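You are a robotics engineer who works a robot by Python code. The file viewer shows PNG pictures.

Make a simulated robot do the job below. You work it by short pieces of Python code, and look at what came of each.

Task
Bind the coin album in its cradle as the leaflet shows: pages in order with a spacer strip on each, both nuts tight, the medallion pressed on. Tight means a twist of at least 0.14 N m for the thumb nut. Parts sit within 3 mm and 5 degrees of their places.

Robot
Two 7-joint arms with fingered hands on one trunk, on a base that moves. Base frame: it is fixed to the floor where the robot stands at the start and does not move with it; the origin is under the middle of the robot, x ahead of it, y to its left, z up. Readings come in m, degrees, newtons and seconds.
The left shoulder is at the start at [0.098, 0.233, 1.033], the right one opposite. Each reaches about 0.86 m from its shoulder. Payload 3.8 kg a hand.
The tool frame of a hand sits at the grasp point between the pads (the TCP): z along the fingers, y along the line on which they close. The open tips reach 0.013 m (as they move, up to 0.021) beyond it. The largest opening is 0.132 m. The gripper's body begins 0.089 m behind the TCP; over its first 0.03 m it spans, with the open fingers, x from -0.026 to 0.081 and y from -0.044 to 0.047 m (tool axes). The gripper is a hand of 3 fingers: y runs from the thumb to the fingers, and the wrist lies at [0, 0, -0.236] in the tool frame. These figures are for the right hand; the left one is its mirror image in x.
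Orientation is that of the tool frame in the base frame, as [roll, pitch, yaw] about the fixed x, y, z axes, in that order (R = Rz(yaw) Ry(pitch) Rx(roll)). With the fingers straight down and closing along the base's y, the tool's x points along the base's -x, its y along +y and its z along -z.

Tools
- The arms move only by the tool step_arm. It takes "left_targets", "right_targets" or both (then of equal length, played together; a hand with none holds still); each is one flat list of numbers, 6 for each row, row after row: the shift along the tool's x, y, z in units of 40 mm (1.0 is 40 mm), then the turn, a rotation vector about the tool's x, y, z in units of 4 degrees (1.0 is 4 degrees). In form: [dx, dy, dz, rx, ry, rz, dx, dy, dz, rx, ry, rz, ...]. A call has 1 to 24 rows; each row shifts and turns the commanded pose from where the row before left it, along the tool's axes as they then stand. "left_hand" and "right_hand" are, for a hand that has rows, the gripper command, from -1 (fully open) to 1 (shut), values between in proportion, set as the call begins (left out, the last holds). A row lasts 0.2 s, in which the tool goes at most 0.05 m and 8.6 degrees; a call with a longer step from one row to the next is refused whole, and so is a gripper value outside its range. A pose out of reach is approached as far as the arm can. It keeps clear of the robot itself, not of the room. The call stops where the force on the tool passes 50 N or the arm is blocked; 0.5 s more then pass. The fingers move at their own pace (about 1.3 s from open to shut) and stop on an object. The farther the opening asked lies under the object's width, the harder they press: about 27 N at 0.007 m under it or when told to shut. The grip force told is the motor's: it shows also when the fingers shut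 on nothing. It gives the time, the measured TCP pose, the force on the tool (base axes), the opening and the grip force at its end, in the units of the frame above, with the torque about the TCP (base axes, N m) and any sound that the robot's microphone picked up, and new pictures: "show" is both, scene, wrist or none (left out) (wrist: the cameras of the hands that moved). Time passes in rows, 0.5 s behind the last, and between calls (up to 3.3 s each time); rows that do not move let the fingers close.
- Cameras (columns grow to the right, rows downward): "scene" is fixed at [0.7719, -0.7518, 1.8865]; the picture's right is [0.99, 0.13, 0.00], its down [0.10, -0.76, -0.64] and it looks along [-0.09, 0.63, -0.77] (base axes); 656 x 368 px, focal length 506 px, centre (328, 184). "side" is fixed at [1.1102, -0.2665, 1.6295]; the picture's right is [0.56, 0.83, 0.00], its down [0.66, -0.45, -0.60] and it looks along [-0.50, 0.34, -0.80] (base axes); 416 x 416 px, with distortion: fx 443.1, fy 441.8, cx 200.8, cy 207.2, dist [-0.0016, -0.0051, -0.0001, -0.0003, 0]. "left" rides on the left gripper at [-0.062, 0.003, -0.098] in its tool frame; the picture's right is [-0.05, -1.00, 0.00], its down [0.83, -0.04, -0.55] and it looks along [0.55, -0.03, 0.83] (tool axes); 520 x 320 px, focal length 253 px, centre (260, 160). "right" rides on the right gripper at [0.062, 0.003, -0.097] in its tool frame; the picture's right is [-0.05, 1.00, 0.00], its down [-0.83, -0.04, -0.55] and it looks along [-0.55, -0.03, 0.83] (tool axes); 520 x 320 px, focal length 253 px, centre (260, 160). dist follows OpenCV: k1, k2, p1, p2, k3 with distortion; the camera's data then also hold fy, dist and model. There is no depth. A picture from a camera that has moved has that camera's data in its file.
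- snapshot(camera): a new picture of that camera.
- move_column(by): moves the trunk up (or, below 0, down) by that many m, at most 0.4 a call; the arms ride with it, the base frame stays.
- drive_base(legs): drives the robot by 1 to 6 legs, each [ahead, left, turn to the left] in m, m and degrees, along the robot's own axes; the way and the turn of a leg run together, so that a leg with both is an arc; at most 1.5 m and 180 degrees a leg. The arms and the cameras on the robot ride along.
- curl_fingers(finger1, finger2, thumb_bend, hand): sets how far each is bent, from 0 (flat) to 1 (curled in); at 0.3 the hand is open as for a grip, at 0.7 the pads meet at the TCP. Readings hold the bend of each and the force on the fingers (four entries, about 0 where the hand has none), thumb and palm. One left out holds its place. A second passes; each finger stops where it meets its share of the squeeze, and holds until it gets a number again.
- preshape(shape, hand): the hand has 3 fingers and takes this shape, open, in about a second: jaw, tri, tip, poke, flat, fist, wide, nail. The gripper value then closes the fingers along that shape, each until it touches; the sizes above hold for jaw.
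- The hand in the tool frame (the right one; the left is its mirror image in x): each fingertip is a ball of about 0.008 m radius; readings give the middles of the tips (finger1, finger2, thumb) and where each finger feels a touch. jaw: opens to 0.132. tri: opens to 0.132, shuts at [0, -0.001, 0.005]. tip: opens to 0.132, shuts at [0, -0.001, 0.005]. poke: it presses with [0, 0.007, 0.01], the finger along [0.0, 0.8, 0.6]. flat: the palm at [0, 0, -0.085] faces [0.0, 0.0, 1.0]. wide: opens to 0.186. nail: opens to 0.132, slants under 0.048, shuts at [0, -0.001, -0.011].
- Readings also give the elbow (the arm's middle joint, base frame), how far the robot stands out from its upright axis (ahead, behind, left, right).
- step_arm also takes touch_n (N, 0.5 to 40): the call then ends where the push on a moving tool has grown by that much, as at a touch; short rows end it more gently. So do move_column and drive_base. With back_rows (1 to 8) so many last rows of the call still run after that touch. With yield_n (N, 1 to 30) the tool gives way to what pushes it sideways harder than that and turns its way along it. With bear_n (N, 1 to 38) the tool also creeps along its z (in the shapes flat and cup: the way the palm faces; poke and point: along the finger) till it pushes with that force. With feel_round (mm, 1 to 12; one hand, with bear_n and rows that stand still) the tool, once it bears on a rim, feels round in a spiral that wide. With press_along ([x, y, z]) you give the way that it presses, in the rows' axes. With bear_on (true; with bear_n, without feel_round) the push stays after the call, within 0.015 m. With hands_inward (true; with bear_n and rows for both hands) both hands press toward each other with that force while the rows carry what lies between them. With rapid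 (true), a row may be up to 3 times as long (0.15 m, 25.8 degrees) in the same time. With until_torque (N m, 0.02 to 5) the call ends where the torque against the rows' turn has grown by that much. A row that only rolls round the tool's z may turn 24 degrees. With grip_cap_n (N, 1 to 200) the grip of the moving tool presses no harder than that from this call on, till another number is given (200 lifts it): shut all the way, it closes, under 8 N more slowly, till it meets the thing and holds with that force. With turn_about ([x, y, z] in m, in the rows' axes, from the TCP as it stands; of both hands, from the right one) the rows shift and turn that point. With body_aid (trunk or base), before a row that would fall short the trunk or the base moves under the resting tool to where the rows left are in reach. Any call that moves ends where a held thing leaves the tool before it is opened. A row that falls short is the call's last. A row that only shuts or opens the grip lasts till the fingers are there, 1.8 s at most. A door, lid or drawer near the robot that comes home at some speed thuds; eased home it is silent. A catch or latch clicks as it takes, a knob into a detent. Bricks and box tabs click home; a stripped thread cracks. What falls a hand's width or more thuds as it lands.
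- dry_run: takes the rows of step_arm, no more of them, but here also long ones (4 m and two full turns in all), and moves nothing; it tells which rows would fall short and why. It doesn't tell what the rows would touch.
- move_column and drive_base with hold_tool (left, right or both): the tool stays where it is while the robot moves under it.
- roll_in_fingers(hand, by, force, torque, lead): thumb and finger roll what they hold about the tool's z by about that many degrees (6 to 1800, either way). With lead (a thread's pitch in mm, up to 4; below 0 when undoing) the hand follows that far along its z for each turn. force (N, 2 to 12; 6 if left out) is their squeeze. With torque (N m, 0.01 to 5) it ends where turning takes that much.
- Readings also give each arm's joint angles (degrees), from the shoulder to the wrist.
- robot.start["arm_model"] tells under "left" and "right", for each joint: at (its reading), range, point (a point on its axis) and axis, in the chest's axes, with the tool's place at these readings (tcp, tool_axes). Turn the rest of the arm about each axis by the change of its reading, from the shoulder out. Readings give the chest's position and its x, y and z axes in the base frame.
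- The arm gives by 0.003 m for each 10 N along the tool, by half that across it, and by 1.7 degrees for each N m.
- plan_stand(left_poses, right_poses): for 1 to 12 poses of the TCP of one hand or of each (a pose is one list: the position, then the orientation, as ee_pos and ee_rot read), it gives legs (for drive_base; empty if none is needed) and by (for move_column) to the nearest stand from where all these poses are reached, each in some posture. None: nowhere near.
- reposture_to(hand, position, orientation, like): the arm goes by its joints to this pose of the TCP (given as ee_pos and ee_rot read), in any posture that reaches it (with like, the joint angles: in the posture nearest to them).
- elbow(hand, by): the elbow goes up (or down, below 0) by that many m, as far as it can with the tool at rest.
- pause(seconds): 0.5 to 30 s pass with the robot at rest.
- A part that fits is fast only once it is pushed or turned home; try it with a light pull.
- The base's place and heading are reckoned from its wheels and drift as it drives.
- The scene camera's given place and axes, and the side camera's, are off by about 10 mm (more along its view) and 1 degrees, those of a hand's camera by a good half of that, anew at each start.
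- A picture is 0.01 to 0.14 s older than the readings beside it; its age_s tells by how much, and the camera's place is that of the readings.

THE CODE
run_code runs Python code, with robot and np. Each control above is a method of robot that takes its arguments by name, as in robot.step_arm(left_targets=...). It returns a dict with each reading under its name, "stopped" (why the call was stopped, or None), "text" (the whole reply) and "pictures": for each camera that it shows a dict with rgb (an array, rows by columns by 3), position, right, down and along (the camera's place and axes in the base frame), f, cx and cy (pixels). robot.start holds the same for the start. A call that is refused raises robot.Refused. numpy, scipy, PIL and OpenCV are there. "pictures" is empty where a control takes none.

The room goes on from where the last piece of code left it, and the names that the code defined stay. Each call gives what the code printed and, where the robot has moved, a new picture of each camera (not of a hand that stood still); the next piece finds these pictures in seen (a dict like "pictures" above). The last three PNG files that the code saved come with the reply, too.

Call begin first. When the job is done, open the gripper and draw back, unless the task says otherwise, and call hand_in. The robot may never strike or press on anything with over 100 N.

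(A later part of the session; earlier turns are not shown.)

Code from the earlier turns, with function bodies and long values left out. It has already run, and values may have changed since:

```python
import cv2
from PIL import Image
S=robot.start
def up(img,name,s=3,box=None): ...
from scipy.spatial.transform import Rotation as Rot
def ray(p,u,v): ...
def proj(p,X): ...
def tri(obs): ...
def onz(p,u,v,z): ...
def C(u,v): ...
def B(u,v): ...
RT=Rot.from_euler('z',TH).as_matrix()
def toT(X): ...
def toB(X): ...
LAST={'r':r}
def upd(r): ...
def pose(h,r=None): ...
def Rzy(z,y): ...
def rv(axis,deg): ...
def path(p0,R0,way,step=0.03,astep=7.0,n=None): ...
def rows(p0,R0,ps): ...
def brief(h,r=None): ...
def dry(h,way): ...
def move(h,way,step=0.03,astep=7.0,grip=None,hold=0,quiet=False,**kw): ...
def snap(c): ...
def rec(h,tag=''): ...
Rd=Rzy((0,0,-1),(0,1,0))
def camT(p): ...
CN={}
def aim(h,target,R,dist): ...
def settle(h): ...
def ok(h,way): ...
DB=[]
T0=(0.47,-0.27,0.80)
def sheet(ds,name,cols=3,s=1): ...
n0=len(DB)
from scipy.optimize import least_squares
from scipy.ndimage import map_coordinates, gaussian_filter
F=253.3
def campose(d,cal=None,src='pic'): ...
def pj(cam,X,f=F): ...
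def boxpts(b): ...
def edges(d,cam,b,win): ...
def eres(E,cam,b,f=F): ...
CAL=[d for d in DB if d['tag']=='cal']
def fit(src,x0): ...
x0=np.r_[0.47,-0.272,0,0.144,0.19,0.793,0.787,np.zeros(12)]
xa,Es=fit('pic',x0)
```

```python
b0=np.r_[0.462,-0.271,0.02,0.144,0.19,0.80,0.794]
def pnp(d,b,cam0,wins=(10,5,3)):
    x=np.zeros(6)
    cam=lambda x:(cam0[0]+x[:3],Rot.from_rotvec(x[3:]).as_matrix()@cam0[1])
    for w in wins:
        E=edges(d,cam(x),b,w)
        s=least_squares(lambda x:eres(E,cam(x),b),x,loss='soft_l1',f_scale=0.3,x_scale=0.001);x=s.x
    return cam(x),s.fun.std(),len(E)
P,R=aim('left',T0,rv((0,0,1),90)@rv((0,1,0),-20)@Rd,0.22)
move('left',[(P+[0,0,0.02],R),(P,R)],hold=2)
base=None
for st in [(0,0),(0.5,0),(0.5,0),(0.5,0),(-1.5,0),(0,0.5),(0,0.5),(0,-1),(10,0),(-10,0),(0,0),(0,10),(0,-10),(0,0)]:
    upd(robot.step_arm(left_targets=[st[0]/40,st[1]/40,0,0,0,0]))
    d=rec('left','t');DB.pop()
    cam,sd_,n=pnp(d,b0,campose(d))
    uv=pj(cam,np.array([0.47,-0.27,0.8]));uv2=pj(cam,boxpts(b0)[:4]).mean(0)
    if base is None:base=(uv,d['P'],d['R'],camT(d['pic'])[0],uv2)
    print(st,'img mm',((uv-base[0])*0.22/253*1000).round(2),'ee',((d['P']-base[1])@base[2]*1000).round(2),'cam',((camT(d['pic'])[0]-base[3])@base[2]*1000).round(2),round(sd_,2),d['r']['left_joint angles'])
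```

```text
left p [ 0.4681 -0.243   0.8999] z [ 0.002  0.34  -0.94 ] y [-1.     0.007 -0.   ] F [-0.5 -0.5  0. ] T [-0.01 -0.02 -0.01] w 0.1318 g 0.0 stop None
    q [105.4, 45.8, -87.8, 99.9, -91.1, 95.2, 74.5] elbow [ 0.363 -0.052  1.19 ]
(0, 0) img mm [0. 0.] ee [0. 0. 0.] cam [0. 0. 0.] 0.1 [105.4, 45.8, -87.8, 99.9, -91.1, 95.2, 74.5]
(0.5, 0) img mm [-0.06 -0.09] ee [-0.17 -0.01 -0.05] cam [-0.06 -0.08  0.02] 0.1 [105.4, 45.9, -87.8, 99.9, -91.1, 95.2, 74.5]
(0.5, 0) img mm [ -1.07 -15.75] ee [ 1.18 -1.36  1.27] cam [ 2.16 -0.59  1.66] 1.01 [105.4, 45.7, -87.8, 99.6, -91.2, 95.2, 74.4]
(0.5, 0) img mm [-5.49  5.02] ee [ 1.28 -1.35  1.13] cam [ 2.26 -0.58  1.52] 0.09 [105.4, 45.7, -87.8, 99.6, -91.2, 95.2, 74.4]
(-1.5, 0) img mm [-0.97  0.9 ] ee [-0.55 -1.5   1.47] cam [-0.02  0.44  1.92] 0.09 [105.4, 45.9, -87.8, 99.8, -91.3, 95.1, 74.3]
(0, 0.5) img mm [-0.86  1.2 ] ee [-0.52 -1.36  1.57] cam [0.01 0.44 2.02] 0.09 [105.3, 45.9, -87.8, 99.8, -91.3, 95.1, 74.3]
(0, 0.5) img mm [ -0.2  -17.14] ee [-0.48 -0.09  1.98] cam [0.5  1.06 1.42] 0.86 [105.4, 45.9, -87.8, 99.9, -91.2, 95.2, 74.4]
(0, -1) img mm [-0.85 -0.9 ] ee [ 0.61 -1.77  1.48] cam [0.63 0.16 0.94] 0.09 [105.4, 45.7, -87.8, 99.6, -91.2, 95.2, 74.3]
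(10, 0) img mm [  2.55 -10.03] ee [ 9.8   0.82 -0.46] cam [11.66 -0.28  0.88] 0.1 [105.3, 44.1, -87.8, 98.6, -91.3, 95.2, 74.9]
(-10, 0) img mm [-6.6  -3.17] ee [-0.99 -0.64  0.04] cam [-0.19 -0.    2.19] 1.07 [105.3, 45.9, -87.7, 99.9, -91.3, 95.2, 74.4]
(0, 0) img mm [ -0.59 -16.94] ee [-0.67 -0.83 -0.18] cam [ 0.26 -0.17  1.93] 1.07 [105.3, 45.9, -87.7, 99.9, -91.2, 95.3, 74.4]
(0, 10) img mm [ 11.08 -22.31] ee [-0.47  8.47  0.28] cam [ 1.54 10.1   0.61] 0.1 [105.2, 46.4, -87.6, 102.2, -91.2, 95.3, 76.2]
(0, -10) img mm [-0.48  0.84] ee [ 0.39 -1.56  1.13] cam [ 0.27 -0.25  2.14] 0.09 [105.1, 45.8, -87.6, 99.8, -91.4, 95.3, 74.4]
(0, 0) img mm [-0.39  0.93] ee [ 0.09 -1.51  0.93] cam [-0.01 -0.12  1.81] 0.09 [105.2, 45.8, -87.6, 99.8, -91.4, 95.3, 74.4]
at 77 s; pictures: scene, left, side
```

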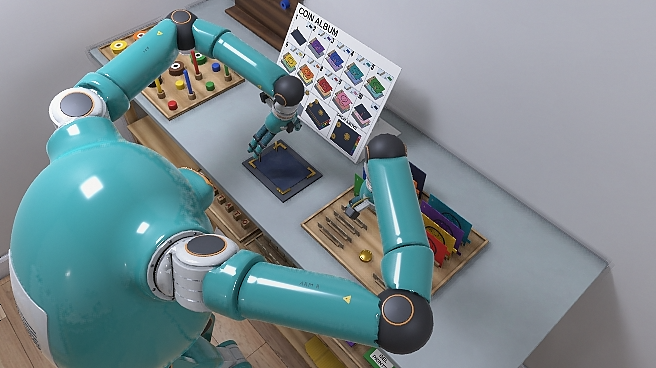

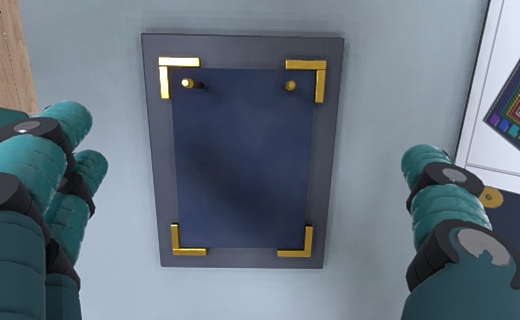

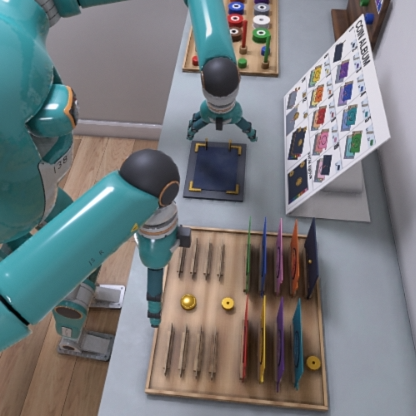

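```python
def shift(a,b,box):
    ga=cv2.cvtColor(a,cv2.COLOR_RGB2GRAY).astype(np.float32);gb=cv2.cvtColor(b,cv2.COLOR_RGB2GRAY).astype(np.float32)
    t=ga[box[1]:box[3],box[0]:box[2]]
    m=cv2.matchTemplate(gb,t,cv2.TM_CCOEFF_NORMED);_,_,_,l=cv2.minMaxLoc(m)
    W=np.array([[1,0,l[0]],[0,1,l[1]]],np.float32)
    _,W=cv2.findTransformECC(t,gb,W,cv2.MOTION_TRANSLATION,(3,100,1e-6),None,3)
    return W[:,2]-np.array(box[:2])
base=None
for st in [(0,0),(0.5,0),(0.5,0),(0.5,0),(0.5,0),(-1,0),(-1,0),(0,0.5),(0,0.5),(0,0.5),(0,-1.5),(10,0),(-10,0),(0,0),(0,10),(0,-10),(0,0),(0,-10),(0,10),(-10,0),(10,0)]:
    upd(robot.step_arm(left_targets=[st[0]/40,st[1]/40,0,0,0,0]))
    d=rec('left','t');DB.pop()
    if base is None:base=d;cum=np.zeros(2)
    cum+=st
    s=shift(base['rgb'],d['rgb'],(150,45,340,120))*0.2/253*1000
    print(cum,'img',np.array([-s[1]/0.83,s[0]]).round(2),'ee',((d['P']-base['P'])@base['R']*1000).round(1),d['r']['left_joint angles'],d['r']['chest position'])
```

```text
[0. 0.] img [ 0. -0.] ee [0. 0. 0.] [105.2, 45.8, -87.6, 99.9, -91.4, 95.3, 74.4] [0.3129, -0.2407, 1.1495]
[0.5 0. ] img [-0.04 -0.05] ee [-0.1 -0.1 -0.1] [105.2, 45.8, -87.6, 99.9, -91.4, 95.3, 74.4] [0.3129, -0.2407, 1.1495]
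[1. 0.] img [-0.08 -0.04] ee [-0.1 -0.1 -0.1] [105.2, 45.8, -87.6, 99.9, -91.4, 95.3, 74.4] [0.3129, -0.2407, 1.1495]
[1.5 0. ] img [ 1.91 -0.15] ee [ 1.4  0.1 -0.3] [105.2, 45.6, -87.6, 99.7, -91.4, 95.3, 74.5] [0.3129, -0.2407, 1.1495]
[2. 0.] img [ 2.11 -0.58] ee [1.3 0.7 0.7] [105.1, 45.6, -87.6, 99.6, -91.5, 95.3, 74.5] [0.3129, -0.2407, 1.1495]
[1. 0.] img [ 0.97 -1.05] ee [ 1.4 -1.   0.2] [105.2, 45.7, -87.6, 99.6, -91.4, 95.3, 74.3] [0.3129, -0.2407, 1.1495]
[0. 0.] img [ 0.07 -0.22] ee [ 0.1  1.4 -0.5] [105.2, 45.8, -87.6, 99.8, -91.4, 95.3, 74.4] [0.3129, -0.2407, 1.1495]
[0.  0.5] img [-0.01 -0.18] ee [-0.   1.4 -0.3] [105.1, 45.8, -87.6, 99.8, -91.4, 95.3, 74.4] [0.3129, -0.2407, 1.1495]
[0. 1.] img [-1.04  0.75] ee [-0.6  0.9  0.1] [105.1, 46.0, -87.6, 100.1, -91.4, 95.3, 74.5] [0.3129, -0.2407, 1.1495]
[0.  1.5] img [-1.07  0.73] ee [-0.6  0.9  0.1] [105.1, 46.0, -87.6, 100.1, -91.4, 95.3, 74.5] [0.3129, -0.2407, 1.1495]
[0. 0.] img [-0.22 -0.19] ee [-0.6  0.8  1.5] [105.1, 45.8, -87.6, 99.8, -91.4, 95.3, 74.4] [0.3129, -0.2407, 1.1495]
[10.  0.] img [14.81 -1.27] ee [9.8 0.5 0.4] [105.0, 44.2, -87.6, 98.9, -91.5, 95.3, 75.1] [0.3127, -0.2406, 1.1495]
[0. 0.] img [-0.13  0.37] ee [-0.4  0.9  1.5] [105.1, 45.9, -87.5, 99.9, -91.4, 95.4, 74.5] [0.3126, -0.2406, 1.1495]
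[0. 0.] img [0.38 0.31] ee [-0.1  0.8  1.3] [105.1, 45.8, -87.5, 99.9, -91.4, 95.4, 74.5] [0.3129, -0.2407, 1.1495]
[ 0. 10.] img [-0.28 10.87] ee [1.1 9.5 0.1] [105.0, 46.4, -87.4, 102.2, -91.3, 95.5, 76.2] [0.3128, -0.2407, 1.1495]
[0. 0.] img [-0.65 -0.12] ee [-0.6  1.4  0.2] [105.0, 45.9, -87.4, 99.8, -91.5, 95.5, 74.3] [0.313, -0.2406, 1.1495]
[0. 0.] img [-0.75 -0.6 ] ee [-0.7  1.   0.2] [105.0, 45.9, -87.4, 99.8, -91.5, 95.5, 74.3] [0.3129, -0.2407, 1.1495]
[  0. -10.] img [  0.25 -13.21] ee [ -0.  -10.4   0.8] [105.0, 45.1, -87.4, 96.9, -91.7, 95.5, 72.2] [0.3131, -0.2406, 1.1495]
[0. 0.] img [-0.08 -0.08] ee [0.8 1.9 0.9] [104.9, 45.9, -87.2, 99.9, -91.6, 95.6, 74.5] [0.3127, -0.2408, 1.1495]
[-10.   0.] img [-13.82   1.15] ee [-10.5   1.3  -0.3] [104.9, 47.5, -87.1, 100.8, -91.6, 95.6, 73.7] [0.3126, -0.2406, 1.1495]
[0. 0.] img [ 1.06 -1.  ] ee [1.7 0.  0.4] [104.9, 45.7, -87.1, 99.5, -91.6, 95.7, 74.3] [0.3131, -0.2407, 1.1495]
at 87 s; pictures: scene, side
```

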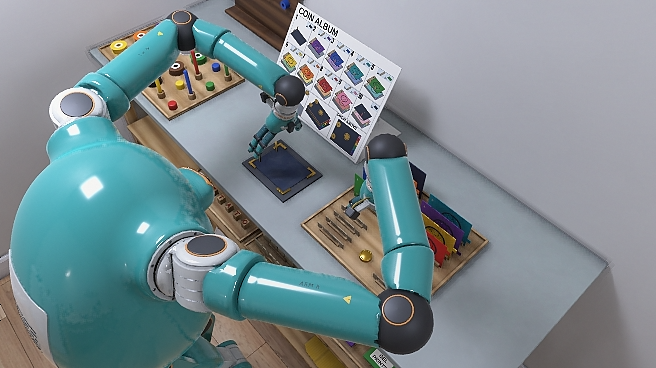

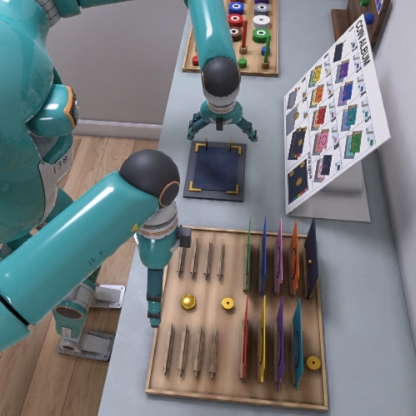

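```python
AM=S['arm_model']
def fk(h,r):
    m=AM[h];q=np.radians(np.array(r[h+'_joint angles'])-m['at'])
    p=np.array(m['tcp']);R=np.array(m['tool_axes']).T
    for i in range(6,-1,-1):
        a=np.array(m['axis'][i]);a/=np.linalg.norm(a);Q=Rot.from_rotvec(a*q[i]).as_matrix();o=np.array(m['point'][i])
        p=o+Q@(p-o);R=Q@R
    Cc=np.array(r['chest axes']).T
    U,_,V=np.linalg.svd(RT.T@Cc@R)
    return toT(np.array(r['chest position'])+Cc@p),U@V
LOG=[]
def upd(r):
    LAST['r']=r;LOG.append({k:v for k,v in r.items() if k not in('pictures',)});return r
for yaw,tx,ty,d,T in [(90,0,-15,0.36,(0.47,-0.27,0.8)),(140,0,-10,0.34,(0.47,-0.25,0.8)),(100,0,-20,0.30,(0.47,-0.33,0.8)),(60,0,-20,0.30,(0.47,-0.22,0.8)),(90,0,0,0.23,(0.47,-0.30,0.8))]:
    R=rv((0,0,1),yaw)@rv((1,0,0),tx)@rv((0,1,0),ty)@Rd
    P,R=aim('left',T,R,d);o,t=ok('left',[(P,R)]);print(P,t[:100])
    if o and P[2]>0.885: move('left',[(P,R)],quiet=True,hold=2);rec('left','cal')
move('left',[((0.45,-0.15,1.0),None),((0.40,0.05,1.08),Rzy((0.2,0,-1),(0,1,0)))])
move('right',[((0.42,-0.45,1.0),Rd)])
for yaw,tx,ty,d,T in [(0,0,0,0.36,(0.50,-0.29,0.8)),(70,0,0,0.36,(0.47,-0.27,0.8)),(40,0,10,0.30,(0.47,-0.33,0.8)),(-40,15,10,0.32,(0.47,-0.25,0.8)),(0,0,10,0.22,(0.45,-0.27,0.8))]:
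    R=rv((0,0,1),yaw)@rv((1,0,0),tx)@rv((0,1,0),ty)@Rd
    P,R=aim('right',T,R,d);o,t=ok('right',[(P,R)]);print(P,t[:100])
    if o and P[2]>0.885: move('right',[(P,R)],quiet=True,hold=2);rec('right','cal')
for d in DB:
    p,R=fk(d['h'],d['r']);print(d['h'],((d['P']-p)*1000).round(1),np.degrees(Rot.from_matrix(d['R']@R.T).as_rotvec()).round(2))
```

```text
[ 0.4642 -0.1895  1.0285] every row is in reach
[ 0.396  -0.1948  1.0023] every row is in reach
[ 0.4578 -0.2853  0.9764] every row is in reach
[ 0.4894 -0.1779  0.9764] every row is in reach
[ 0.4677 -0.2351  0.8917] every row is in reach
left p [0.4002 0.0495 1.0774] z [ 0.193 -0.01  -0.981] y [-0.001  1.    -0.01 ] F [ 0.3 -0.1  0.2] T [0.01 0.02 0.01] w 0.1318 g 0.1 stop None
    q [95.2, 112.1, -65.3, 112.3, -72.4, 86.2, -65.4] elbow [0.078 0.15  1.266]
right p [ 0.4184 -0.4508  1.0026] z [ 0.002 -0.    -1.   ] y [-0.  1. -0.] F [ 0.3 -0.4 -0.8] T [0.02 0.01 0.03] w 0.1319 g 0.1 stop None
    q [101.1, 48.7, -61.8, 110.5, 97.5, -99.1, -4.3] elbow [ 0.368 -0.742  1.188]
[ 0.3631 -0.2823  1.003 ] every row is in reach
[ 0.4159 -0.396   1.003 ] every row is in reach
[ 0.4083 -0.3741  0.9687] every row is in reach
[ 0.3789 -0.2285  0.9824] every row is in reach
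[ 0.4063 -0.2666  0.8955] every row is in reach
right [1.1 1.3 0.3] [ 0.02 -0.16 -0.02]
right [-1.3 -0.9 -1.5] [ 0.17 -0.    0.14]
right [-0.8  0.7 -0.8] [ 0.09  0.05 -0.13]
right [ 1.4  0.6 -0.4] [ 0.16  0.18 -0.05]
right [-1.   1.   0.1] [0.05 0.05 0.02]
right [ 0.5  0.3 -0.5] [-0.16 -0.04  0.03]
right [ 0.4 -0.2  0.4] [ 0.08 -0.02 -0.01]
right [0.7 1.1 0.7] [-0.04  0.03  0.06]
left [0.1 0.9 0.5] [0.1  0.01 0.02]
left [ 0.3 -0.1  0.9] [ 0.03 -0.02  0.16]
left [-0.3  0.6  0.6] [0.02 0.15 0.05]
left [-0.4 -0.6  0.3] [ 0.02 -0.04 -0.08]
left [ 0.6 -0.7 -1.6] [ 0.08 -0.04  0.04]
left [-0.1  0.5 -0.1] [-0.04  0.16  0.12]
left [ 0.1  0.2 -1.3] [ 0.02 -0.04  0.  ]
left [ 0.1  0.5 -0.8] [ 0.12  0.09 -0.01]
left [1.1 0.1 0.4] [-0.05  0.    0.03]
left [-0.3 -0.6 -0.1] [-0.04 -0.01  0.15]
left [-1.8  0.8 -0.1] [0.06 0.01 0.04]
left [-0.8 -0.3  0.3] [0.09 0.02 0.13]
left [-0.4 -0.8 -0.8] [ 0.06 -0.13 -0.11]
left [0.1 1.3 0.1] [ 0.04  0.04 -0.02]
left [0.2 0.9 0.3] [ 0.07 -0.03 -0.09]
right [-1.2 -0.1 -0.3] [0.05 0.01 0.06]
right [-1.8 -0.2 -0.6] [-0.04  0.03  0.01]
right [-1.2  0.5 -1. ] [0.05 0.02 0.08]
right [-1.3  0.5 -1.6] [-0.1  -0.1   0.03]
right [-0.3  1.6  2.1] [ 0.16  0.1  -0.13]
at 113 s; pictures: scene, right, left, side
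```

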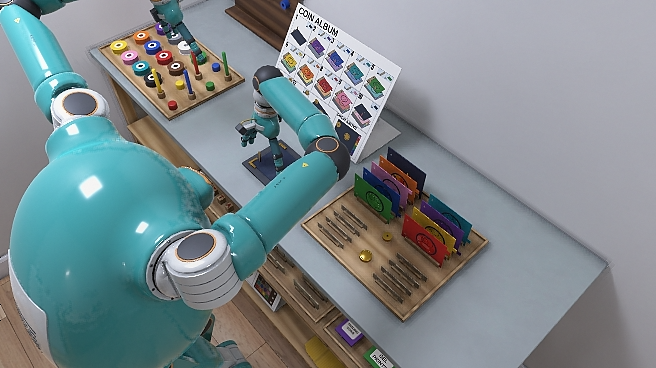

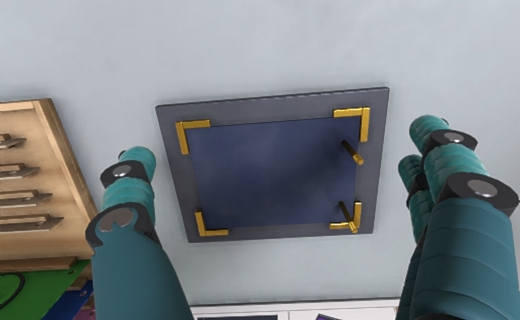

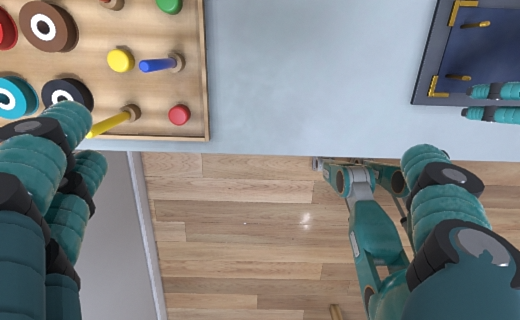

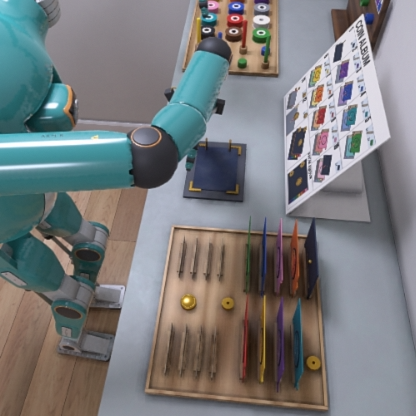

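```python
for h in CN:
    cs=[];Rs=[]
    for d in DB:
        if d['h']==h:
            p,R=fk(h,d['r']);d['Pf'],d['Rf']=p,R;pc,Rc=camT(d['pic']);cs.append(R.T@(pc-p));Rs.append(R.T@Rc)
    CN[h]=(np.mean(cs,0),Rot.from_matrix(Rs).mean().as_matrix());print(h,CN[h][0],np.std(cs,0))
def campose(d,cal=None,src='fk'):
    h=d['h']
    if src=='pic': pc,Rc=camT(d['pic'])
    elif src=='ee': pc=d['P']+d['R']@CN[h][0];Rc=d['R']@CN[h][1]
    else: pc=d['Pf']+d['Rf']@CN[h][0];Rc=d['Rf']@CN[h][1]
    if cal is not None:
        pc=pc+Rc@cal[:3];Rc=Rc@Rot.from_rotvec(cal[3:6]).as_matrix()
    return pc,Rc
CAL=[d for d in DB if d['tag']=='cal']
def fit(src,x0,wins=(16,12,8,6,4,3)):
    x=x0.copy()
    cal=lambda x,h:x[7:13] if h=='right' else x[13:19]
    for win in wins:
        Es=[edges(d,campose(d,cal(x,d['h']),src),x[:7],win) for d in CAL]
        def f(x):return np.concatenate([eres(E,campose(d,cal(x,d['h']),src),x[:7]) for d,E in zip(CAL,Es) if len(E)]+[x[7:]/np.tile([.005]*3+[.01]*3,2)])
        s=least_squares(f,x,loss='soft_l1',f_scale=0.5,x_scale=0.001);x=s.x
    print(src,win,len(s.fun),np.median(abs(s.fun)).round(3),s.fun.std().round(3))
    print(x[:7],x[7:13],x[13:]);print([round(float(np.sqrt(np.mean(eres(E,campose(d,cal(x,d['h']),src),x[:7])**2))),2) for d,E in zip(CAL,Es)]);print([len(E) for E in Es])
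    return x,Es
x0=np.r_[0.462,-0.271,0.02,0.146,0.194,0.80,0.794,np.zeros(12)]
xf,Es=fit('fk',x0);xa,_=fit('pic',xf,(5,4));xb,_=fit('ee',xf,(5,4))
```

```text
right [ 0.0627  0.0039 -0.0981] [0.001  0.0009 0.0009]
left [-0.0624  0.0035 -0.0986] [0.0009 0.0006 0.0007]
fk 3 3451 0.481 0.79
[ 0.4606 -0.271   0.0283  0.1426  0.1886  0.806   0.7989] [-0.0075 -0.0014 -0.0114  0.0082 -0.0155 -0.005 ] [ 0.0041 -0.0038  0.014  -0.0081 -0.0082 -0.0063]
[1.16, 0.8, 0.43, 1.37, 1.07, 0.27, 0.27, 1.01, 0.9, 0.79, 0.79, 0.72, 0.76, 0.85, 0.5, 1.05, 1.04, 0.67, 0.59, 0.24, 0.34, 0.23, 0.4, 0.39, 0.57, 0.57, 0.89, 0.97]
[141, 129, 108, 136, 147, 129, 121, 132, 136, 140, 147, 135, 164, 157, 130, 92, 125, 137, 106, 104, 90, 94, 90, 104, 90, 109, 107, 139]
pic 4 3457 0.5 0.917
[ 0.4608 -0.2708  0.0276  0.1433  0.1898  0.8063  0.8021] [-0.0062 -0.002  -0.0121  0.0036 -0.0182 -0.006 ] [ 0.0033 -0.0034  0.012  -0.0073 -0.0044 -0.0051]
[0.51, 0.54, 0.69, 1.88, 0.8, 0.88, 0.67, 0.82, 1.18, 0.76, 0.23, 0.47, 1.92, 0.69, 0.57, 0.67, 1.69, 0.91, 0.61, 0.77, 0.35, 0.31, 0.18, 0.38, 1.01, 0.7, 0.96, 0.5]
[143, 127, 109, 136, 147, 132, 121, 134, 138, 141, 148, 137, 167, 157, 132, 91, 112, 138, 106, 105, 88, 94, 90, 103, 91, 112, 106, 140]
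ee 4 3442 0.47 0.795
[ 0.4606 -0.271   0.0276  0.1436  0.1899  0.805   0.7988] [-0.0084 -0.0036 -0.0115  0.0005 -0.0148 -0.0034] [ 0.0032 -0.0049  0.0131 -0.0119 -0.0034 -0.0032]
[0.54, 0.67, 0.35, 0.9, 0.14, 0.35, 0.2, 0.86, 1.25, 0.76, 0.75, 0.41, 1.19, 1.17, 0.7, 0.87, 1.69, 1.26, 0.22, 0.22, 0.83, 0.33, 0.27, 0.61, 0.52, 0.56, 0.45, 0.69]
[141, 126, 110, 133, 147, 130, 122, 133, 137, 138, 147, 139, 167, 157, 131, 90, 123, 135, 106, 105, 82, 94, 91, 104, 92, 107, 105, 138]
at 113 s; pictures: none, as the robot has not moved
```

```python
def fk(h,r,dq=None):
    m=AM[h];q=np.radians(np.array(r[h+'_joint angles'])-m['at'])
    if dq is not None:q=q+dq
    p=np.array(m['tcp']);R=np.array(m['tool_axes']).T
    ax=np.array(m['axis']);ax/=np.linalg.norm(ax,axis=1)[:,None]
    Qs=Rot.from_rotvec(ax*q[:,None]).as_matrix()
    for i in range(6,-1,-1):
        Q=Qs[i];o=np.array(m['point'][i]);p=o+Q@(p-o);R=Q@R
    Cc=np.array(r['chest axes']).T
    U,_,V=np.linalg.svd(RT.T@Cc@R)
    return toT(np.array(r['chest position'])+Cc@p),U@V
def fit2(use,x0=None):
    n=7+2*(6+2+7)
    x=np.zeros(n);x[:7]=xf[:7];x[7:13]=xf[7:13];x[22:28]=xf[13:19]
    sig=np.tile([.006,.006,.012]+[.012]*3+[0.02 if 'f' in use else 1e-6,0.02 if 'k' in use else 1e-6]+[0.005 if 'q' in use else 1e-7]*7,2)
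    def res(x):
        o=[]
        for d,E in zip(CAL,Es):
            h=d['h'];c=x[7:22] if h=='right' else x[22:]
            P,R=fk(h,d['r'],c[8:]);pc=P+R@CN[h][0];Rc=R@CN[h][1];pc=pc+Rc@c[:3];Rc=Rc@Rot.from_rotvec(c[3:6]).as_matrix()
            E=E.copy();q=(E[:,2:]-[259.5,159.5])/F;E[:,2:]=q*(1+c[7]*(q**2).sum(1))[:,None]*F+[259.5,159.5]
            o.append(eres(E,(pc,Rc),x[:7],F*(1+c[6])))
        return o
    s=least_squares(lambda x:np.concatenate(res(x)+[x[7:]/sig*3]),x,x_scale=np.r_[[0.001]*7,sig/5],loss='soft_l1',f_scale=1.0);x=s.x
    print(use,np.concatenate(res(x)).std());print(x[:7]);print(x[7:15],np.degrees(x[15:22]));print(x[22:30],np.degrees(x[30:]));print([round(float(np.sqrt(np.mean(o**2))),2) for o in res(x)])
    return x
for u in ['f','fk','q','fkq']:xx=fit2(u)
for d in CAL:
    c0=campose(d,xf[7:13] if d['h']=='right' else xf[13:]);c1,s_,n_=pnp(d,xf[:7],c0,(4,3))
    print(d['h'],((c1[0]-c0[0])*1000).round(1),np.degrees(Rot.from_matrix(c1[1]@c0[1].T).as_rotvec()).round(2),round(s_,2),(pj(c1,T0)-pj(c0,T0)).round(1))
```

```text
f 0.7718545062855082
[ 0.4606 -0.271   0.027   0.1435  0.1897  0.8061  0.7987]
[-0.0072 -0.0015 -0.0107  0.0079 -0.0172 -0.004  -0.0094 -0.    ] [ 0. -0.  0.  0.  0.  0. -0.]
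[ 0.004  -0.0037  0.0147 -0.0076 -0.0077 -0.0052 -0.0107 -0.    ] [ 0. -0.  0. -0.  0. -0.  0.]
[1.15, 0.8, 0.38, 1.31, 1.08, 0.26, 0.29, 0.93, 0.86, 0.76, 0.84, 0.65, 0.75, 0.87, 0.57, 0.97, 1.01, 0.64, 0.59, 0.21, 0.36, 0.32, 0.33, 0.44, 0.62, 0.68, 0.78, 0.92]
fk 0.7710382969553464
[ 0.4606 -0.271   0.0271  0.1436  0.1898  0.8062  0.7988]
[-0.0072 -0.0015 -0.0111  0.0079 -0.0171 -0.004  -0.0096 -0.0052] [ 0. -0.  0.  0.  0.  0. -0.]
[ 0.004  -0.0037  0.0142 -0.0073 -0.0075 -0.0053 -0.0106 -0.0075] [ 0. -0.  0. -0.  0. -0.  0.]
[1.15, 0.79, 0.38, 1.31, 1.08, 0.26, 0.28, 0.94, 0.86, 0.75, 0.84, 0.64, 0.75, 0.87, 0.56, 0.97, 1.02, 0.64, 0.59, 0.2, 0.37, 0.3, 0.34, 0.45, 0.6, 0.67, 0.79, 0.93]
q 0.6782972998830057
[ 0.4631 -0.2733  0.0256  0.1426  0.1886  0.8095  0.8027]
[-0.0076 -0.0009 -0.0109  0.0089 -0.016  -0.0042 -0.     -0.    ] [ 0.4542  0.305  -0.0255  0.0093  0.303  -0.1466 -0.0075]
[ 0.0037 -0.0037  0.0147 -0.006  -0.0064 -0.0054 -0.     -0.    ] [ 0.54    0.061   0.0697 -0.0038  0.2122 -0.0972  0.0039]
[1.03, 1.0, 0.45, 0.9, 1.19, 0.44, 0.6, 0.72, 0.66, 0.7, 0.73, 0.68, 0.49, 0.37, 0.71, 0.53, 0.83, 0.67, 0.54, 0.36, 0.18, 0.21, 0.49, 0.39, 0.44, 0.63, 0.71, 0.65]
fkq 0.6765889510775632
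[ 0.463  -0.2733  0.0256  0.143   0.1891  0.8095  0.8027]
[-0.0075 -0.0009 -0.0105  0.009  -0.0165 -0.004  -0.006  -0.0045] [ 0.4384  0.2925 -0.0184  0.0191  0.2772 -0.1556 -0.0069]
[ 0.0036 -0.0035  0.0147 -0.0053 -0.0061 -0.0053 -0.0045 -0.0031] [ 0.518   0.0543  0.0726 -0.012   0.2077 -0.0958  0.0041]
[1.02, 1.01, 0.43, 0.88, 1.19, 0.42, 0.58, 0.72, 0.65, 0.69, 0.76, 0.65, 0.51, 0.37, 0.71, 0.53, 0.81, 0.65, 0.53, 0.38, 0.19, 0.23, 0.45, 0.41, 0.44, 0.66, 0.7, 0.67]
right [-1.9 -0.3 -0.6] [ 0.15 -0.71  0.01] 0.07 [-0.3 -1.3]
right [-1.9 -1.5 -1.9] [ 0.29 -0.4   0.11] 0.05 [-0.2  0.9]
right [ 0.4 -2.2 -1.9] [0.57 0.09 0.04] 0.31 [0.1 0.4]
right [ 2.3  2.2 -1.1] [-0.04  0.34  0.19] 0.23 [ 0.9 -1. ]
right [-3.3 -0.1 -1.7] [ 0.   -0.55  0.11] 0.05 [0.6 1.1]
right [-1.2  1.6 -1.5] [-0.48 -0.31  0.07] 0.07 [-0.  0.]
right [-2.2 -0.  -1. ] [-0.01 -0.53 -0.13] 0.04 [ 0.2 -0.2]
right [-3.5  2.6 -2.2] [-0.22 -0.82 -0.29] 0.27 [-0.4  0.4]
left [-4.3  1.   2.2] [-0.26 -1.09  0.32] 0.28 [-0.1 -1. ]
left [-2.1  1.7  0.1] [-0.46 -0.43  0.28] 0.47 [ 0.1 -0.5]
left [0.4 1.  0.9] [-0.    0.08  0.12] 0.07 [-0.7  0.3]
left [-0.6 -0.6  0.6] [ 0.04 -0.   -0.03] 0.04 [ 0.9 -0.3]
left [-1.3 -0.6  0.6] [ 0.08 -0.08  0.18] 0.06 [0.1 0.4]
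left [ 0.5 -0.3  0.9] [-0.06  0.04  0.13] 0.04 [ 0.5 -1.1]
left [-0.   0.3 -0.4] [-0.19 -0.08  0.08] 0.09 [-0.4 -0.4]
left [1.  1.2 0.5] [-0.11 -0.04  0.08] 0.04 [-0.8  1.2]
left [-2.   0.2 -2.1] [ 0.13 -0.12  0.04] 0.24 [-0.7  0.3]
left [0.7 1.2 0.4] [-0.31  0.1   0.06] 0.7 [0.3 0.1]
left [-1.8  2.  -0.8] [-0.3  -0.1   0.12] 0.11 [0.7 0.3]
left [-0.8  0.6  0.4] [-0.05 -0.08  0.11] 0.05 [-0.2  0.1]
left [-0.4  0.9  0.5] [-0.13 -0.    0.02] 0.08 [0.2 0.3]
left [-1.5  2.9 -1.3] [-0.53 -0.23  0.23] 0.08 [0.1 0.3]
left [ 1.4 -0.   1.6] [ 0.32  0.14 -0.07] 0.06 [-1.1  0.4]
right [-3.9 -1.3 -1.3] [ 0.16 -0.73  0.13] 0.06 [-0.  -0.3]
right [ 1.6 -4.2 -3.9] [0.84 0.31 0.19] 0.07 [-0.6  0.4]
right [-0.5 -2.4 -2.7] [ 0.5  -0.04  0.06] 0.26 [-0.2  0.7]
right [-4.3 -1.1 -3.4] [-0.07 -0.78 -0.05] 0.05 [ 1.2 -0.2]
right [-1.7 -0.4  0.6] [ 0.21 -0.46 -0.06] 0.07 [-0.3 -0.8]
at 113 s; pictures: none, as the robot has not moved
```

```python
def fit3(use):
    n=7+2*(6+7)+2
    x=np.zeros(n);x[:7]=xf[:7];x[7:13]=xf[7:13];x[20:26]=xf[13:19]
    sig=np.r_[np.tile([.006,.006,.012]+[.012]*3+[0.003 if 'q' in use else 1e-7]*7,2),0.02,0.02]
    def res(x):
        o=[];Q=Rot.from_rotvec([x[-2],x[-1],0]).as_matrix()
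        for d,E in zip(CAL,Es):
            h=d['h'];c=x[7:20] if h=='right' else x[20:33]
            P,R=fk(h,d['r'],c[6:])
            if 'e' in use:
                P0,R0=fk(h,d['r']);P=P+0.3*(d['P']-P0)
            pc=P+R@CN[h][0];Rc=R@CN[h][1];pc=pc+Rc@c[:3];Rc=Rc@Rot.from_rotvec(c[3:6]).as_matrix()
            pc=Q@(pc-T0)+T0;Rc=Q@Rc
            o.append(eres(E,(pc,Rc),x[:7]))
        return o
    s=least_squares(lambda x:np.concatenate(res(x)+[x[7:]/sig*3]),x,x_scale=np.r_[[0.001]*7,sig/5],loss='soft_l1',f_scale=1.0);x=s.x
    print(use,np.concatenate(res(x)).std());print(x[:7],np.degrees(x[-2:]));print(x[7:13],np.degrees(x[13:20]));print(x[20:26],np.degrees(x[26:33]));print([round(float(np.sqrt(np.mean(o**2))),2) for o in res(x)])
    return x
x3=fit3('');fit3('e');fit3('q')
CC={}
for h,c in (('right',x3[7:13]),('left',x3[20:26])):
    CC[h]=(CN[h][0]+CN[h][1]@c[:3],CN[h][1]@Rot.from_rotvec(c[3:]).as_matrix());print(h,CC[h][0])
ims=[]
for d in (CAL[0],CAL[8]):
    h=d['h'];im=cv2.resize(d['rgb'],None,fx=3,fy=3,interpolation=cv2.INTER_CUBIC)
    for t in d['r'][h+'_fingertips']:
        u=pj(CC[h],t);z=((t-CC[h][0])@CC[h][1])[2]
        cv2.circle(im,tuple(((u+.5)*3).round().astype(int)),int(3*F*0.008/z),(255,0,0),1)
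    ims.append(im[240:700])
Image.fromarray(np.vstack(ims)).save('a.png')
```

```text
0.7181525010938746
[ 0.4608 -0.2711  0.0258  0.1432  0.1893  0.8057  0.7989] [-0.3569 -0.6532]
[-0.0079 -0.0008 -0.0119  0.0104 -0.0143 -0.0004] [ 0. -0.  0.  0.  0.  0.  0.]
[ 0.0045 -0.0035  0.0133 -0.0066 -0.0094 -0.006 ] [ 0. -0.  0.  0.  0. -0.  0.]
[1.12, 0.87, 0.56, 1.16, 1.08, 0.27, 0.17, 0.88, 0.64, 0.73, 0.65, 0.65, 0.53, 0.87, 0.49, 0.9, 0.7, 0.67, 0.47, 0.27, 0.32, 0.22, 0.45, 0.42, 0.58, 0.7, 0.85, 0.9]
e 0.6175304903171288
[ 0.4608 -0.2712  0.0258  0.1433  0.1894  0.8055  0.7987] [-0.367  -0.6264]
[-0.0083 -0.0015 -0.0116  0.0078 -0.0134  0.0001] [-0. -0.  0.  0.  0.  0.  0.]
[ 0.0042 -0.0036  0.0134 -0.007  -0.0079 -0.0053] [ 0. -0.  0. -0.  0. -0.  0.]
[0.78, 0.53, 0.43, 0.8, 0.83, 0.24, 0.11, 0.77, 0.66, 0.62, 0.6, 0.53, 0.67, 0.96, 0.47, 0.8, 0.78, 0.71, 0.31, 0.29, 0.35, 0.19, 0.43, 0.43, 0.49, 0.67, 0.72, 0.56]
q 0.654010392889901
[ 0.4593 -0.2728  0.0266  0.1428  0.1886  0.8056  0.7986] [-0.1817 -0.8825]
[-0.0082 -0.0006 -0.0115  0.0091 -0.0136 -0.0018] [-0.0554  0.0145 -0.051  -0.0245  0.2483 -0.1262  0.0009]
[ 0.0037 -0.0034  0.0139 -0.0063 -0.0066 -0.0069] [-0.0144 -0.1239  0.0371 -0.0361  0.2298 -0.0321  0.0021]
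[1.06, 0.98, 0.48, 0.86, 1.08, 0.43, 0.42, 0.72, 0.54, 0.68, 0.71, 0.68, 0.47, 0.31, 0.65, 0.58, 0.81, 0.69, 0.43, 0.27, 0.19, 0.21, 0.51, 0.42, 0.47, 0.66, 0.6, 0.72]
right [ 0.0704 -0.0036 -0.1075]
left [-0.0582 -0.0012 -0.0856]
at 113 s; pictures: a.png
```

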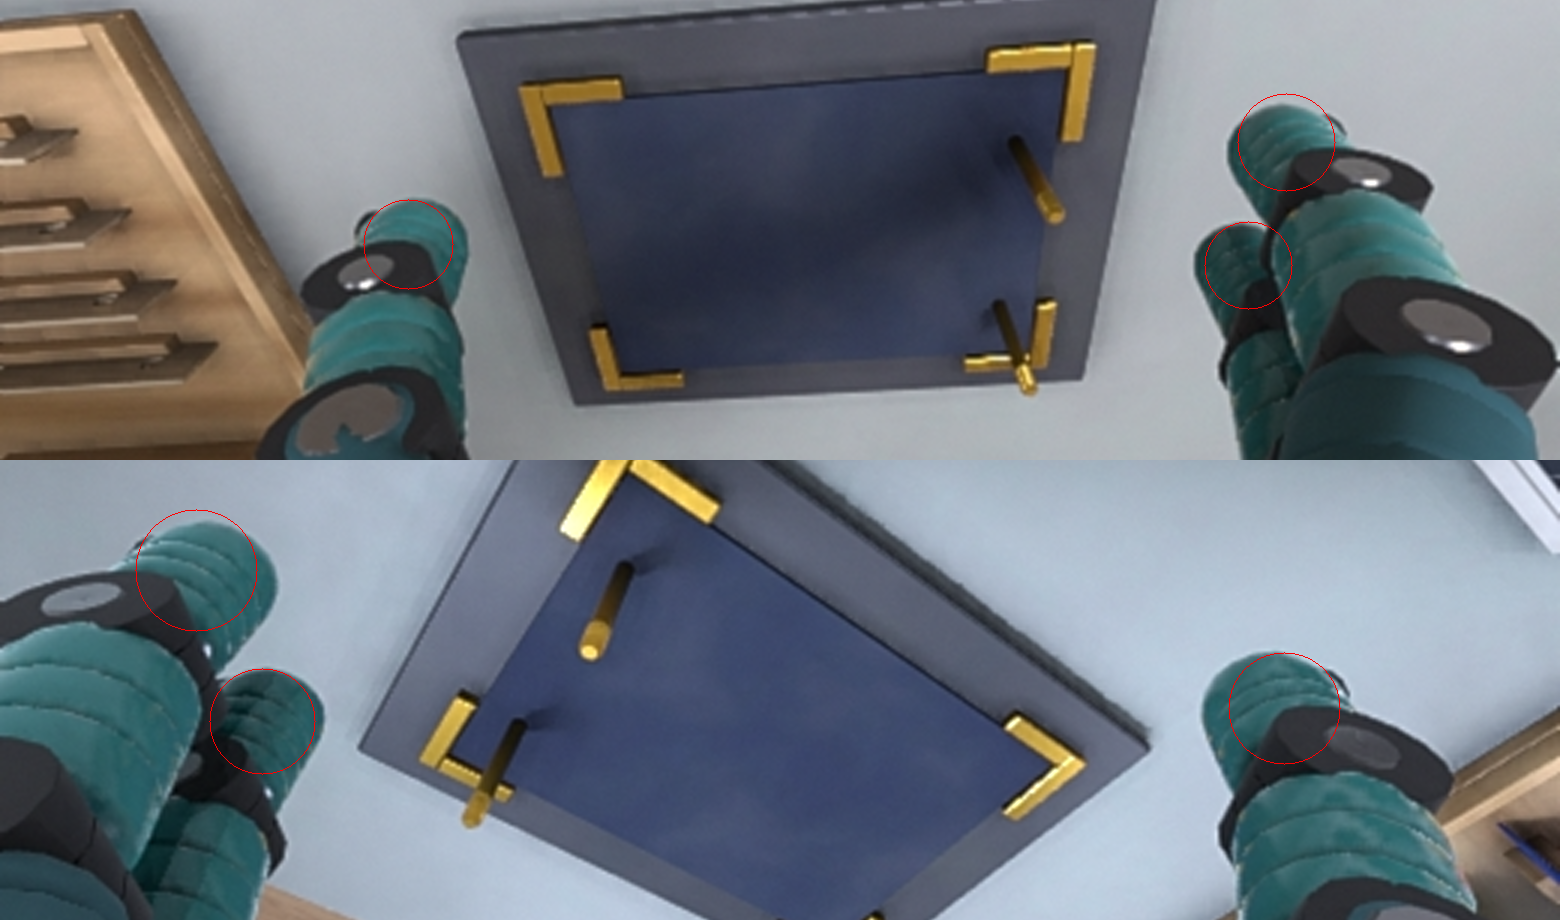

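```python
def blend(d):
    h=d['h'];pc,Rc=camT(d['pic']);R3=Rc@CN[h][1].T;P3=pc-R3@CN[h][0]
    Pf,Rf=fk(h,d['r']);d['Pf'],d['Rf']=Pf,Rf
    d['Pb']=0.4*Pf+0.35*d['P']+0.25*P3;d['Rb']=Rot.from_matrix([Rf,d['R'],R3]).mean([.4,.3,.3]).as_matrix()
    d['cam']=(d['Pb']+d['Rb']@CC[h][0],d['Rb']@CC[h][1])
for d in DB:blend(d)
def rec(h,tag=''):
    p=robot.snapshot(camera=h)['pictures'][h];r=LAST['r'];P,R=pose(h,r)
    d=dict(h=h,tag=tag,pic=p,P=P,R=R,rgb=p['rgb'],r={k:v for k,v in r.items() if k!='pictures'});blend(d);DB.append(d);return d
def cray(cam,u,v):
    x=cam[1]@np.array([(u-259.5)/F,(v-159.5)/F,1]);return cam[0],x/np.linalg.norm(x)
def ctri(obs):
    A=np.zeros((3,3));b=np.zeros(3);rs=[]
    for c,u,v in obs:
        o,x=cray(c['cam'] if isinstance(c,dict) else c,u,v);M=np.eye(3)-np.outer(x,x);A+=M;b+=M@o;rs.append((o,M))
    X=np.linalg.solve(A,b);return X,np.array([np.linalg.norm(M@(X-o))*1000 for o,M in rs]).round(1)
def cplane(c,u,v,ax,val):
    o,x=cray(c['cam'] if isinstance(c,dict) else c,u,v);return o+x*(val-o[ax])/x[ax]
def z3(u,v,s=3):return (u+.5)/s-.5,(v+.5)/s-.5
PP={}
for n,a,b in [('nt',(1053,453),(472,600)),('nb',(1015,383),(520,505)),('ft',(1027,625),(591,430)),('fb',(1000,545),(627,348))]:
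    PP[n],e=ctri([(CAL[0],*z3(*a)),(CAL[8],*z3(*b))]);print(n,PP[n],e)
def crop(d,X,half=14,s=8,marks=None):
    c=pj(d['cam'],X) if len(X)==3 else np.array(X,float)
    n=int(2*half*s);M=np.array([[s,0,n/2-s*c[0]],[0,s,n/2-s*c[1]]],float)
    im=cv2.warpAffine(d['rgb'],M,(n,n),flags=cv2.INTER_CUBIC)
    for m in ([X] if marks is None else marks):
        u=pj(d['cam'],m) if len(m)==3 else np.array(m);u=M@np.r_[u,1];cv2.drawMarker(im,tuple(u.round().astype(int)),(255,0,0),cv2.MARKER_CROSS,7,1)
    return im
sel=[0,3,4,7,8,10,12,14,16,17,22,27]
sheet([crop(CAL[i],(PP[a+'t']+PP[a+'b'])/2,22,6,[PP[a+'t'],PP[a+'b']]) for a in 'nf' for i in sel],'a.png',6)
```

```text
nt [ 0.4288 -0.2117  0.8497] [0.5 0.5]
nb [ 0.4289 -0.2116  0.811 ] [0.3 0.3]
ft [ 0.4873 -0.2105  0.8489] [0.7 0.7]
fb [ 0.4884 -0.2099  0.8107] [0.1 0.1]
at 113 s; pictures: a.png
```

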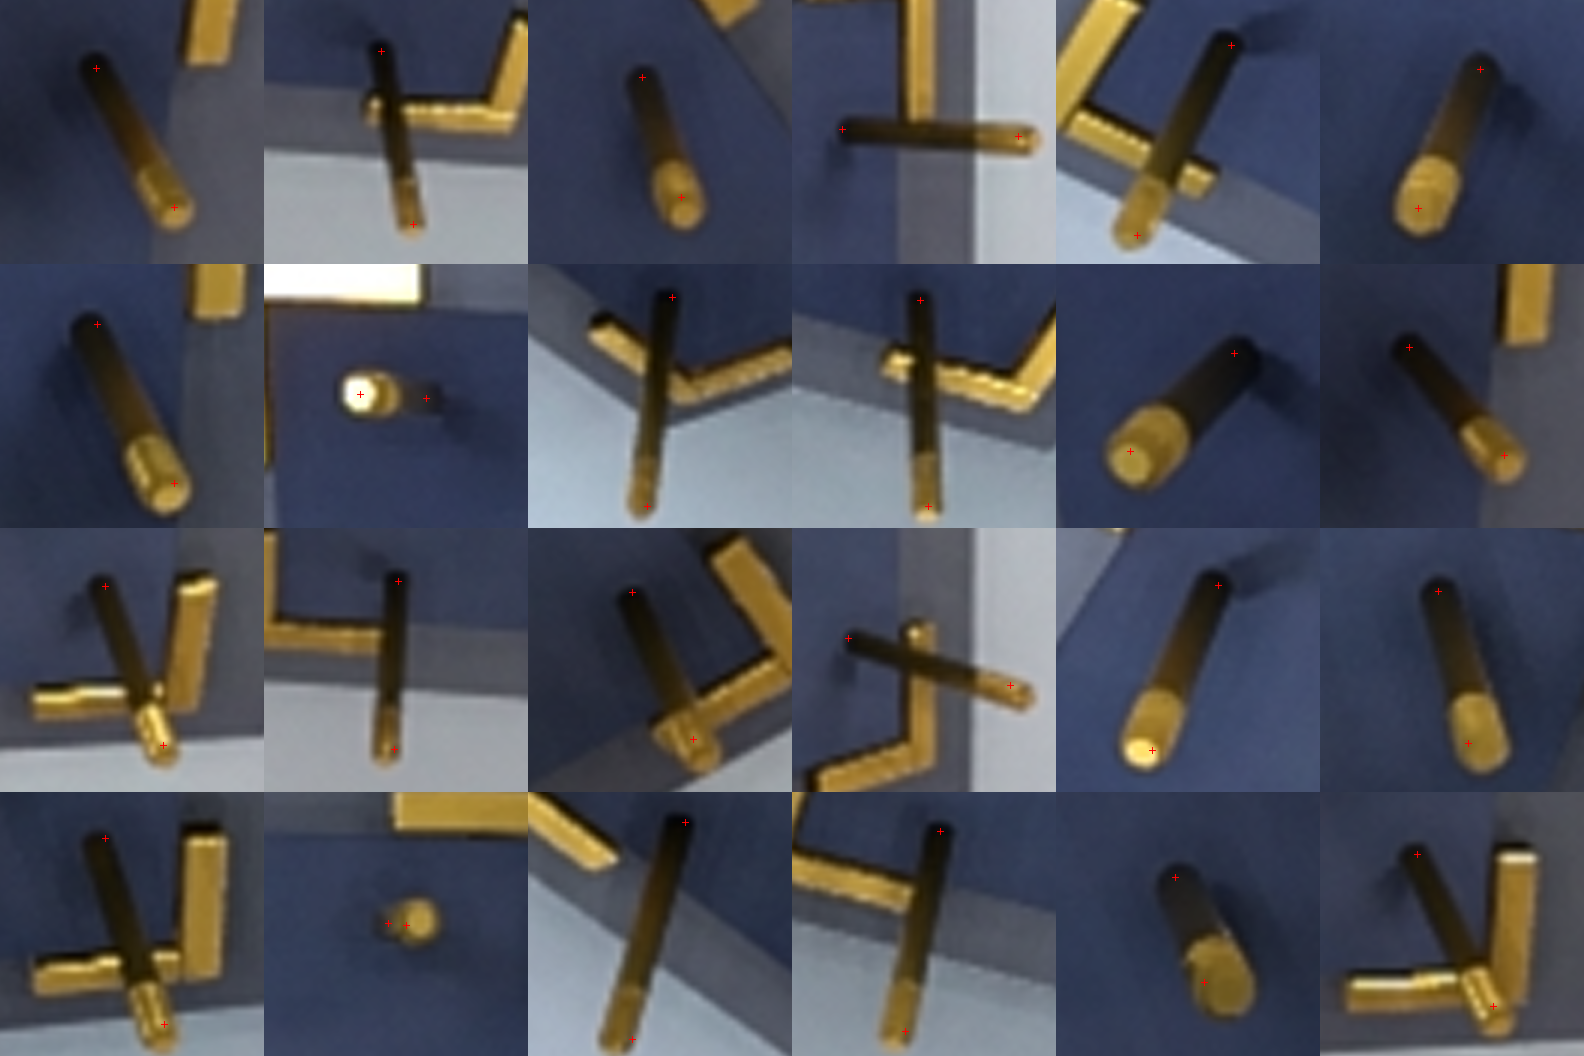

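```python
def pose(h,r=None):
    r=r or LAST['r']
    P=toT(np.array(r[h+'_ee_pos']));R=RT.T@Rot.from_euler('xyz',r[h+'_ee_rot'],degrees=True).as_matrix()
    return P,R
def aim(h,target,R,dist):
    c,Rc=CC[h];pc=np.array(target)-dist*(R@Rc[:,2]);return pc-R@c,R
move('right',[((0.40,-0.30,0.97),Rd),((0.40,-0.55,0.96),Rd)],quiet=True)
V=[]
Ra=rv((0,1,0),-25)@Rd
for P,R in [((0.40,-0.55,0.88),Rd),((0.45,-0.555,0.87),Ra),((0.45,-0.73,0.87),Ra),((0.40,-0.73,0.88),Rd)]:
    o,t=ok('right',[(P,R)]);print(t[:100])
    if o: move('right',[(P,R)],hold=2);V.append(rec('right','tray'))
up(V[0]['rgb'][::-1,::-1],'a.png',3);up(V[1]['rgb'][::-1,::-1],'b.png',3);up(V[2]['rgb'][::-1,::-1],'c.png',3)
```

```text
every row is in reach
right p [ 0.4016 -0.5513  0.8781] z [ 0.002 -0.003 -1.   ] y [-0.003  1.    -0.003] F [-0.7  0.3 -0.1] T [-0.05 -0.    0.  ] w 0.1319 g 0.1 stop None
    q [89.6, 65.0, -74.9, 123.3, 85.8, -82.4, -10.7] elbow [ 0.319 -0.833  1.157]
every row is in reach
right p [ 0.4501 -0.5521  0.8701] z [ 0.426  0.006 -0.905] y [0.003 1.    0.008] F [0.5 0.3 0.2] T [-0.01  0.    0.05] w 0.1319 g 0.1 stop None
    q [86.2, 66.3, -78.9, 132.8, 53.6, -79.1, 3.0] elbow [ 0.31  -0.842  1.148]
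every row is in reach
right p [ 0.4478 -0.731   0.8711] z [ 0.419  0.    -0.908] y [0.003 1.    0.002] F [-0.7  0.2  0.2] T [0.02 0.03 0.01] w 0.1319 g 0.1 stop None
    q [76.1, 98.4, -78.6, 131.5, 59.8, -53.9, -22.9] elbow [ 0.165 -0.935  1.207]
every row is in reach
right p [ 0.4015 -0.7295  0.8797] z [ 0.005 -0.005 -1.   ] y [ 0.     1.    -0.005] F [ 0.4 -0.7 -0.4] T [-0.    0.04 -0.02] w 0.1319 g 0.0 stop None
    q [84.2, 93.7, -80.0, 122.1, 91.0, -71.2, -40.7] elbow [ 0.193 -0.924  1.211]
at 121 s; pictures: scene, right, side, a.png, b.png, c.png
```

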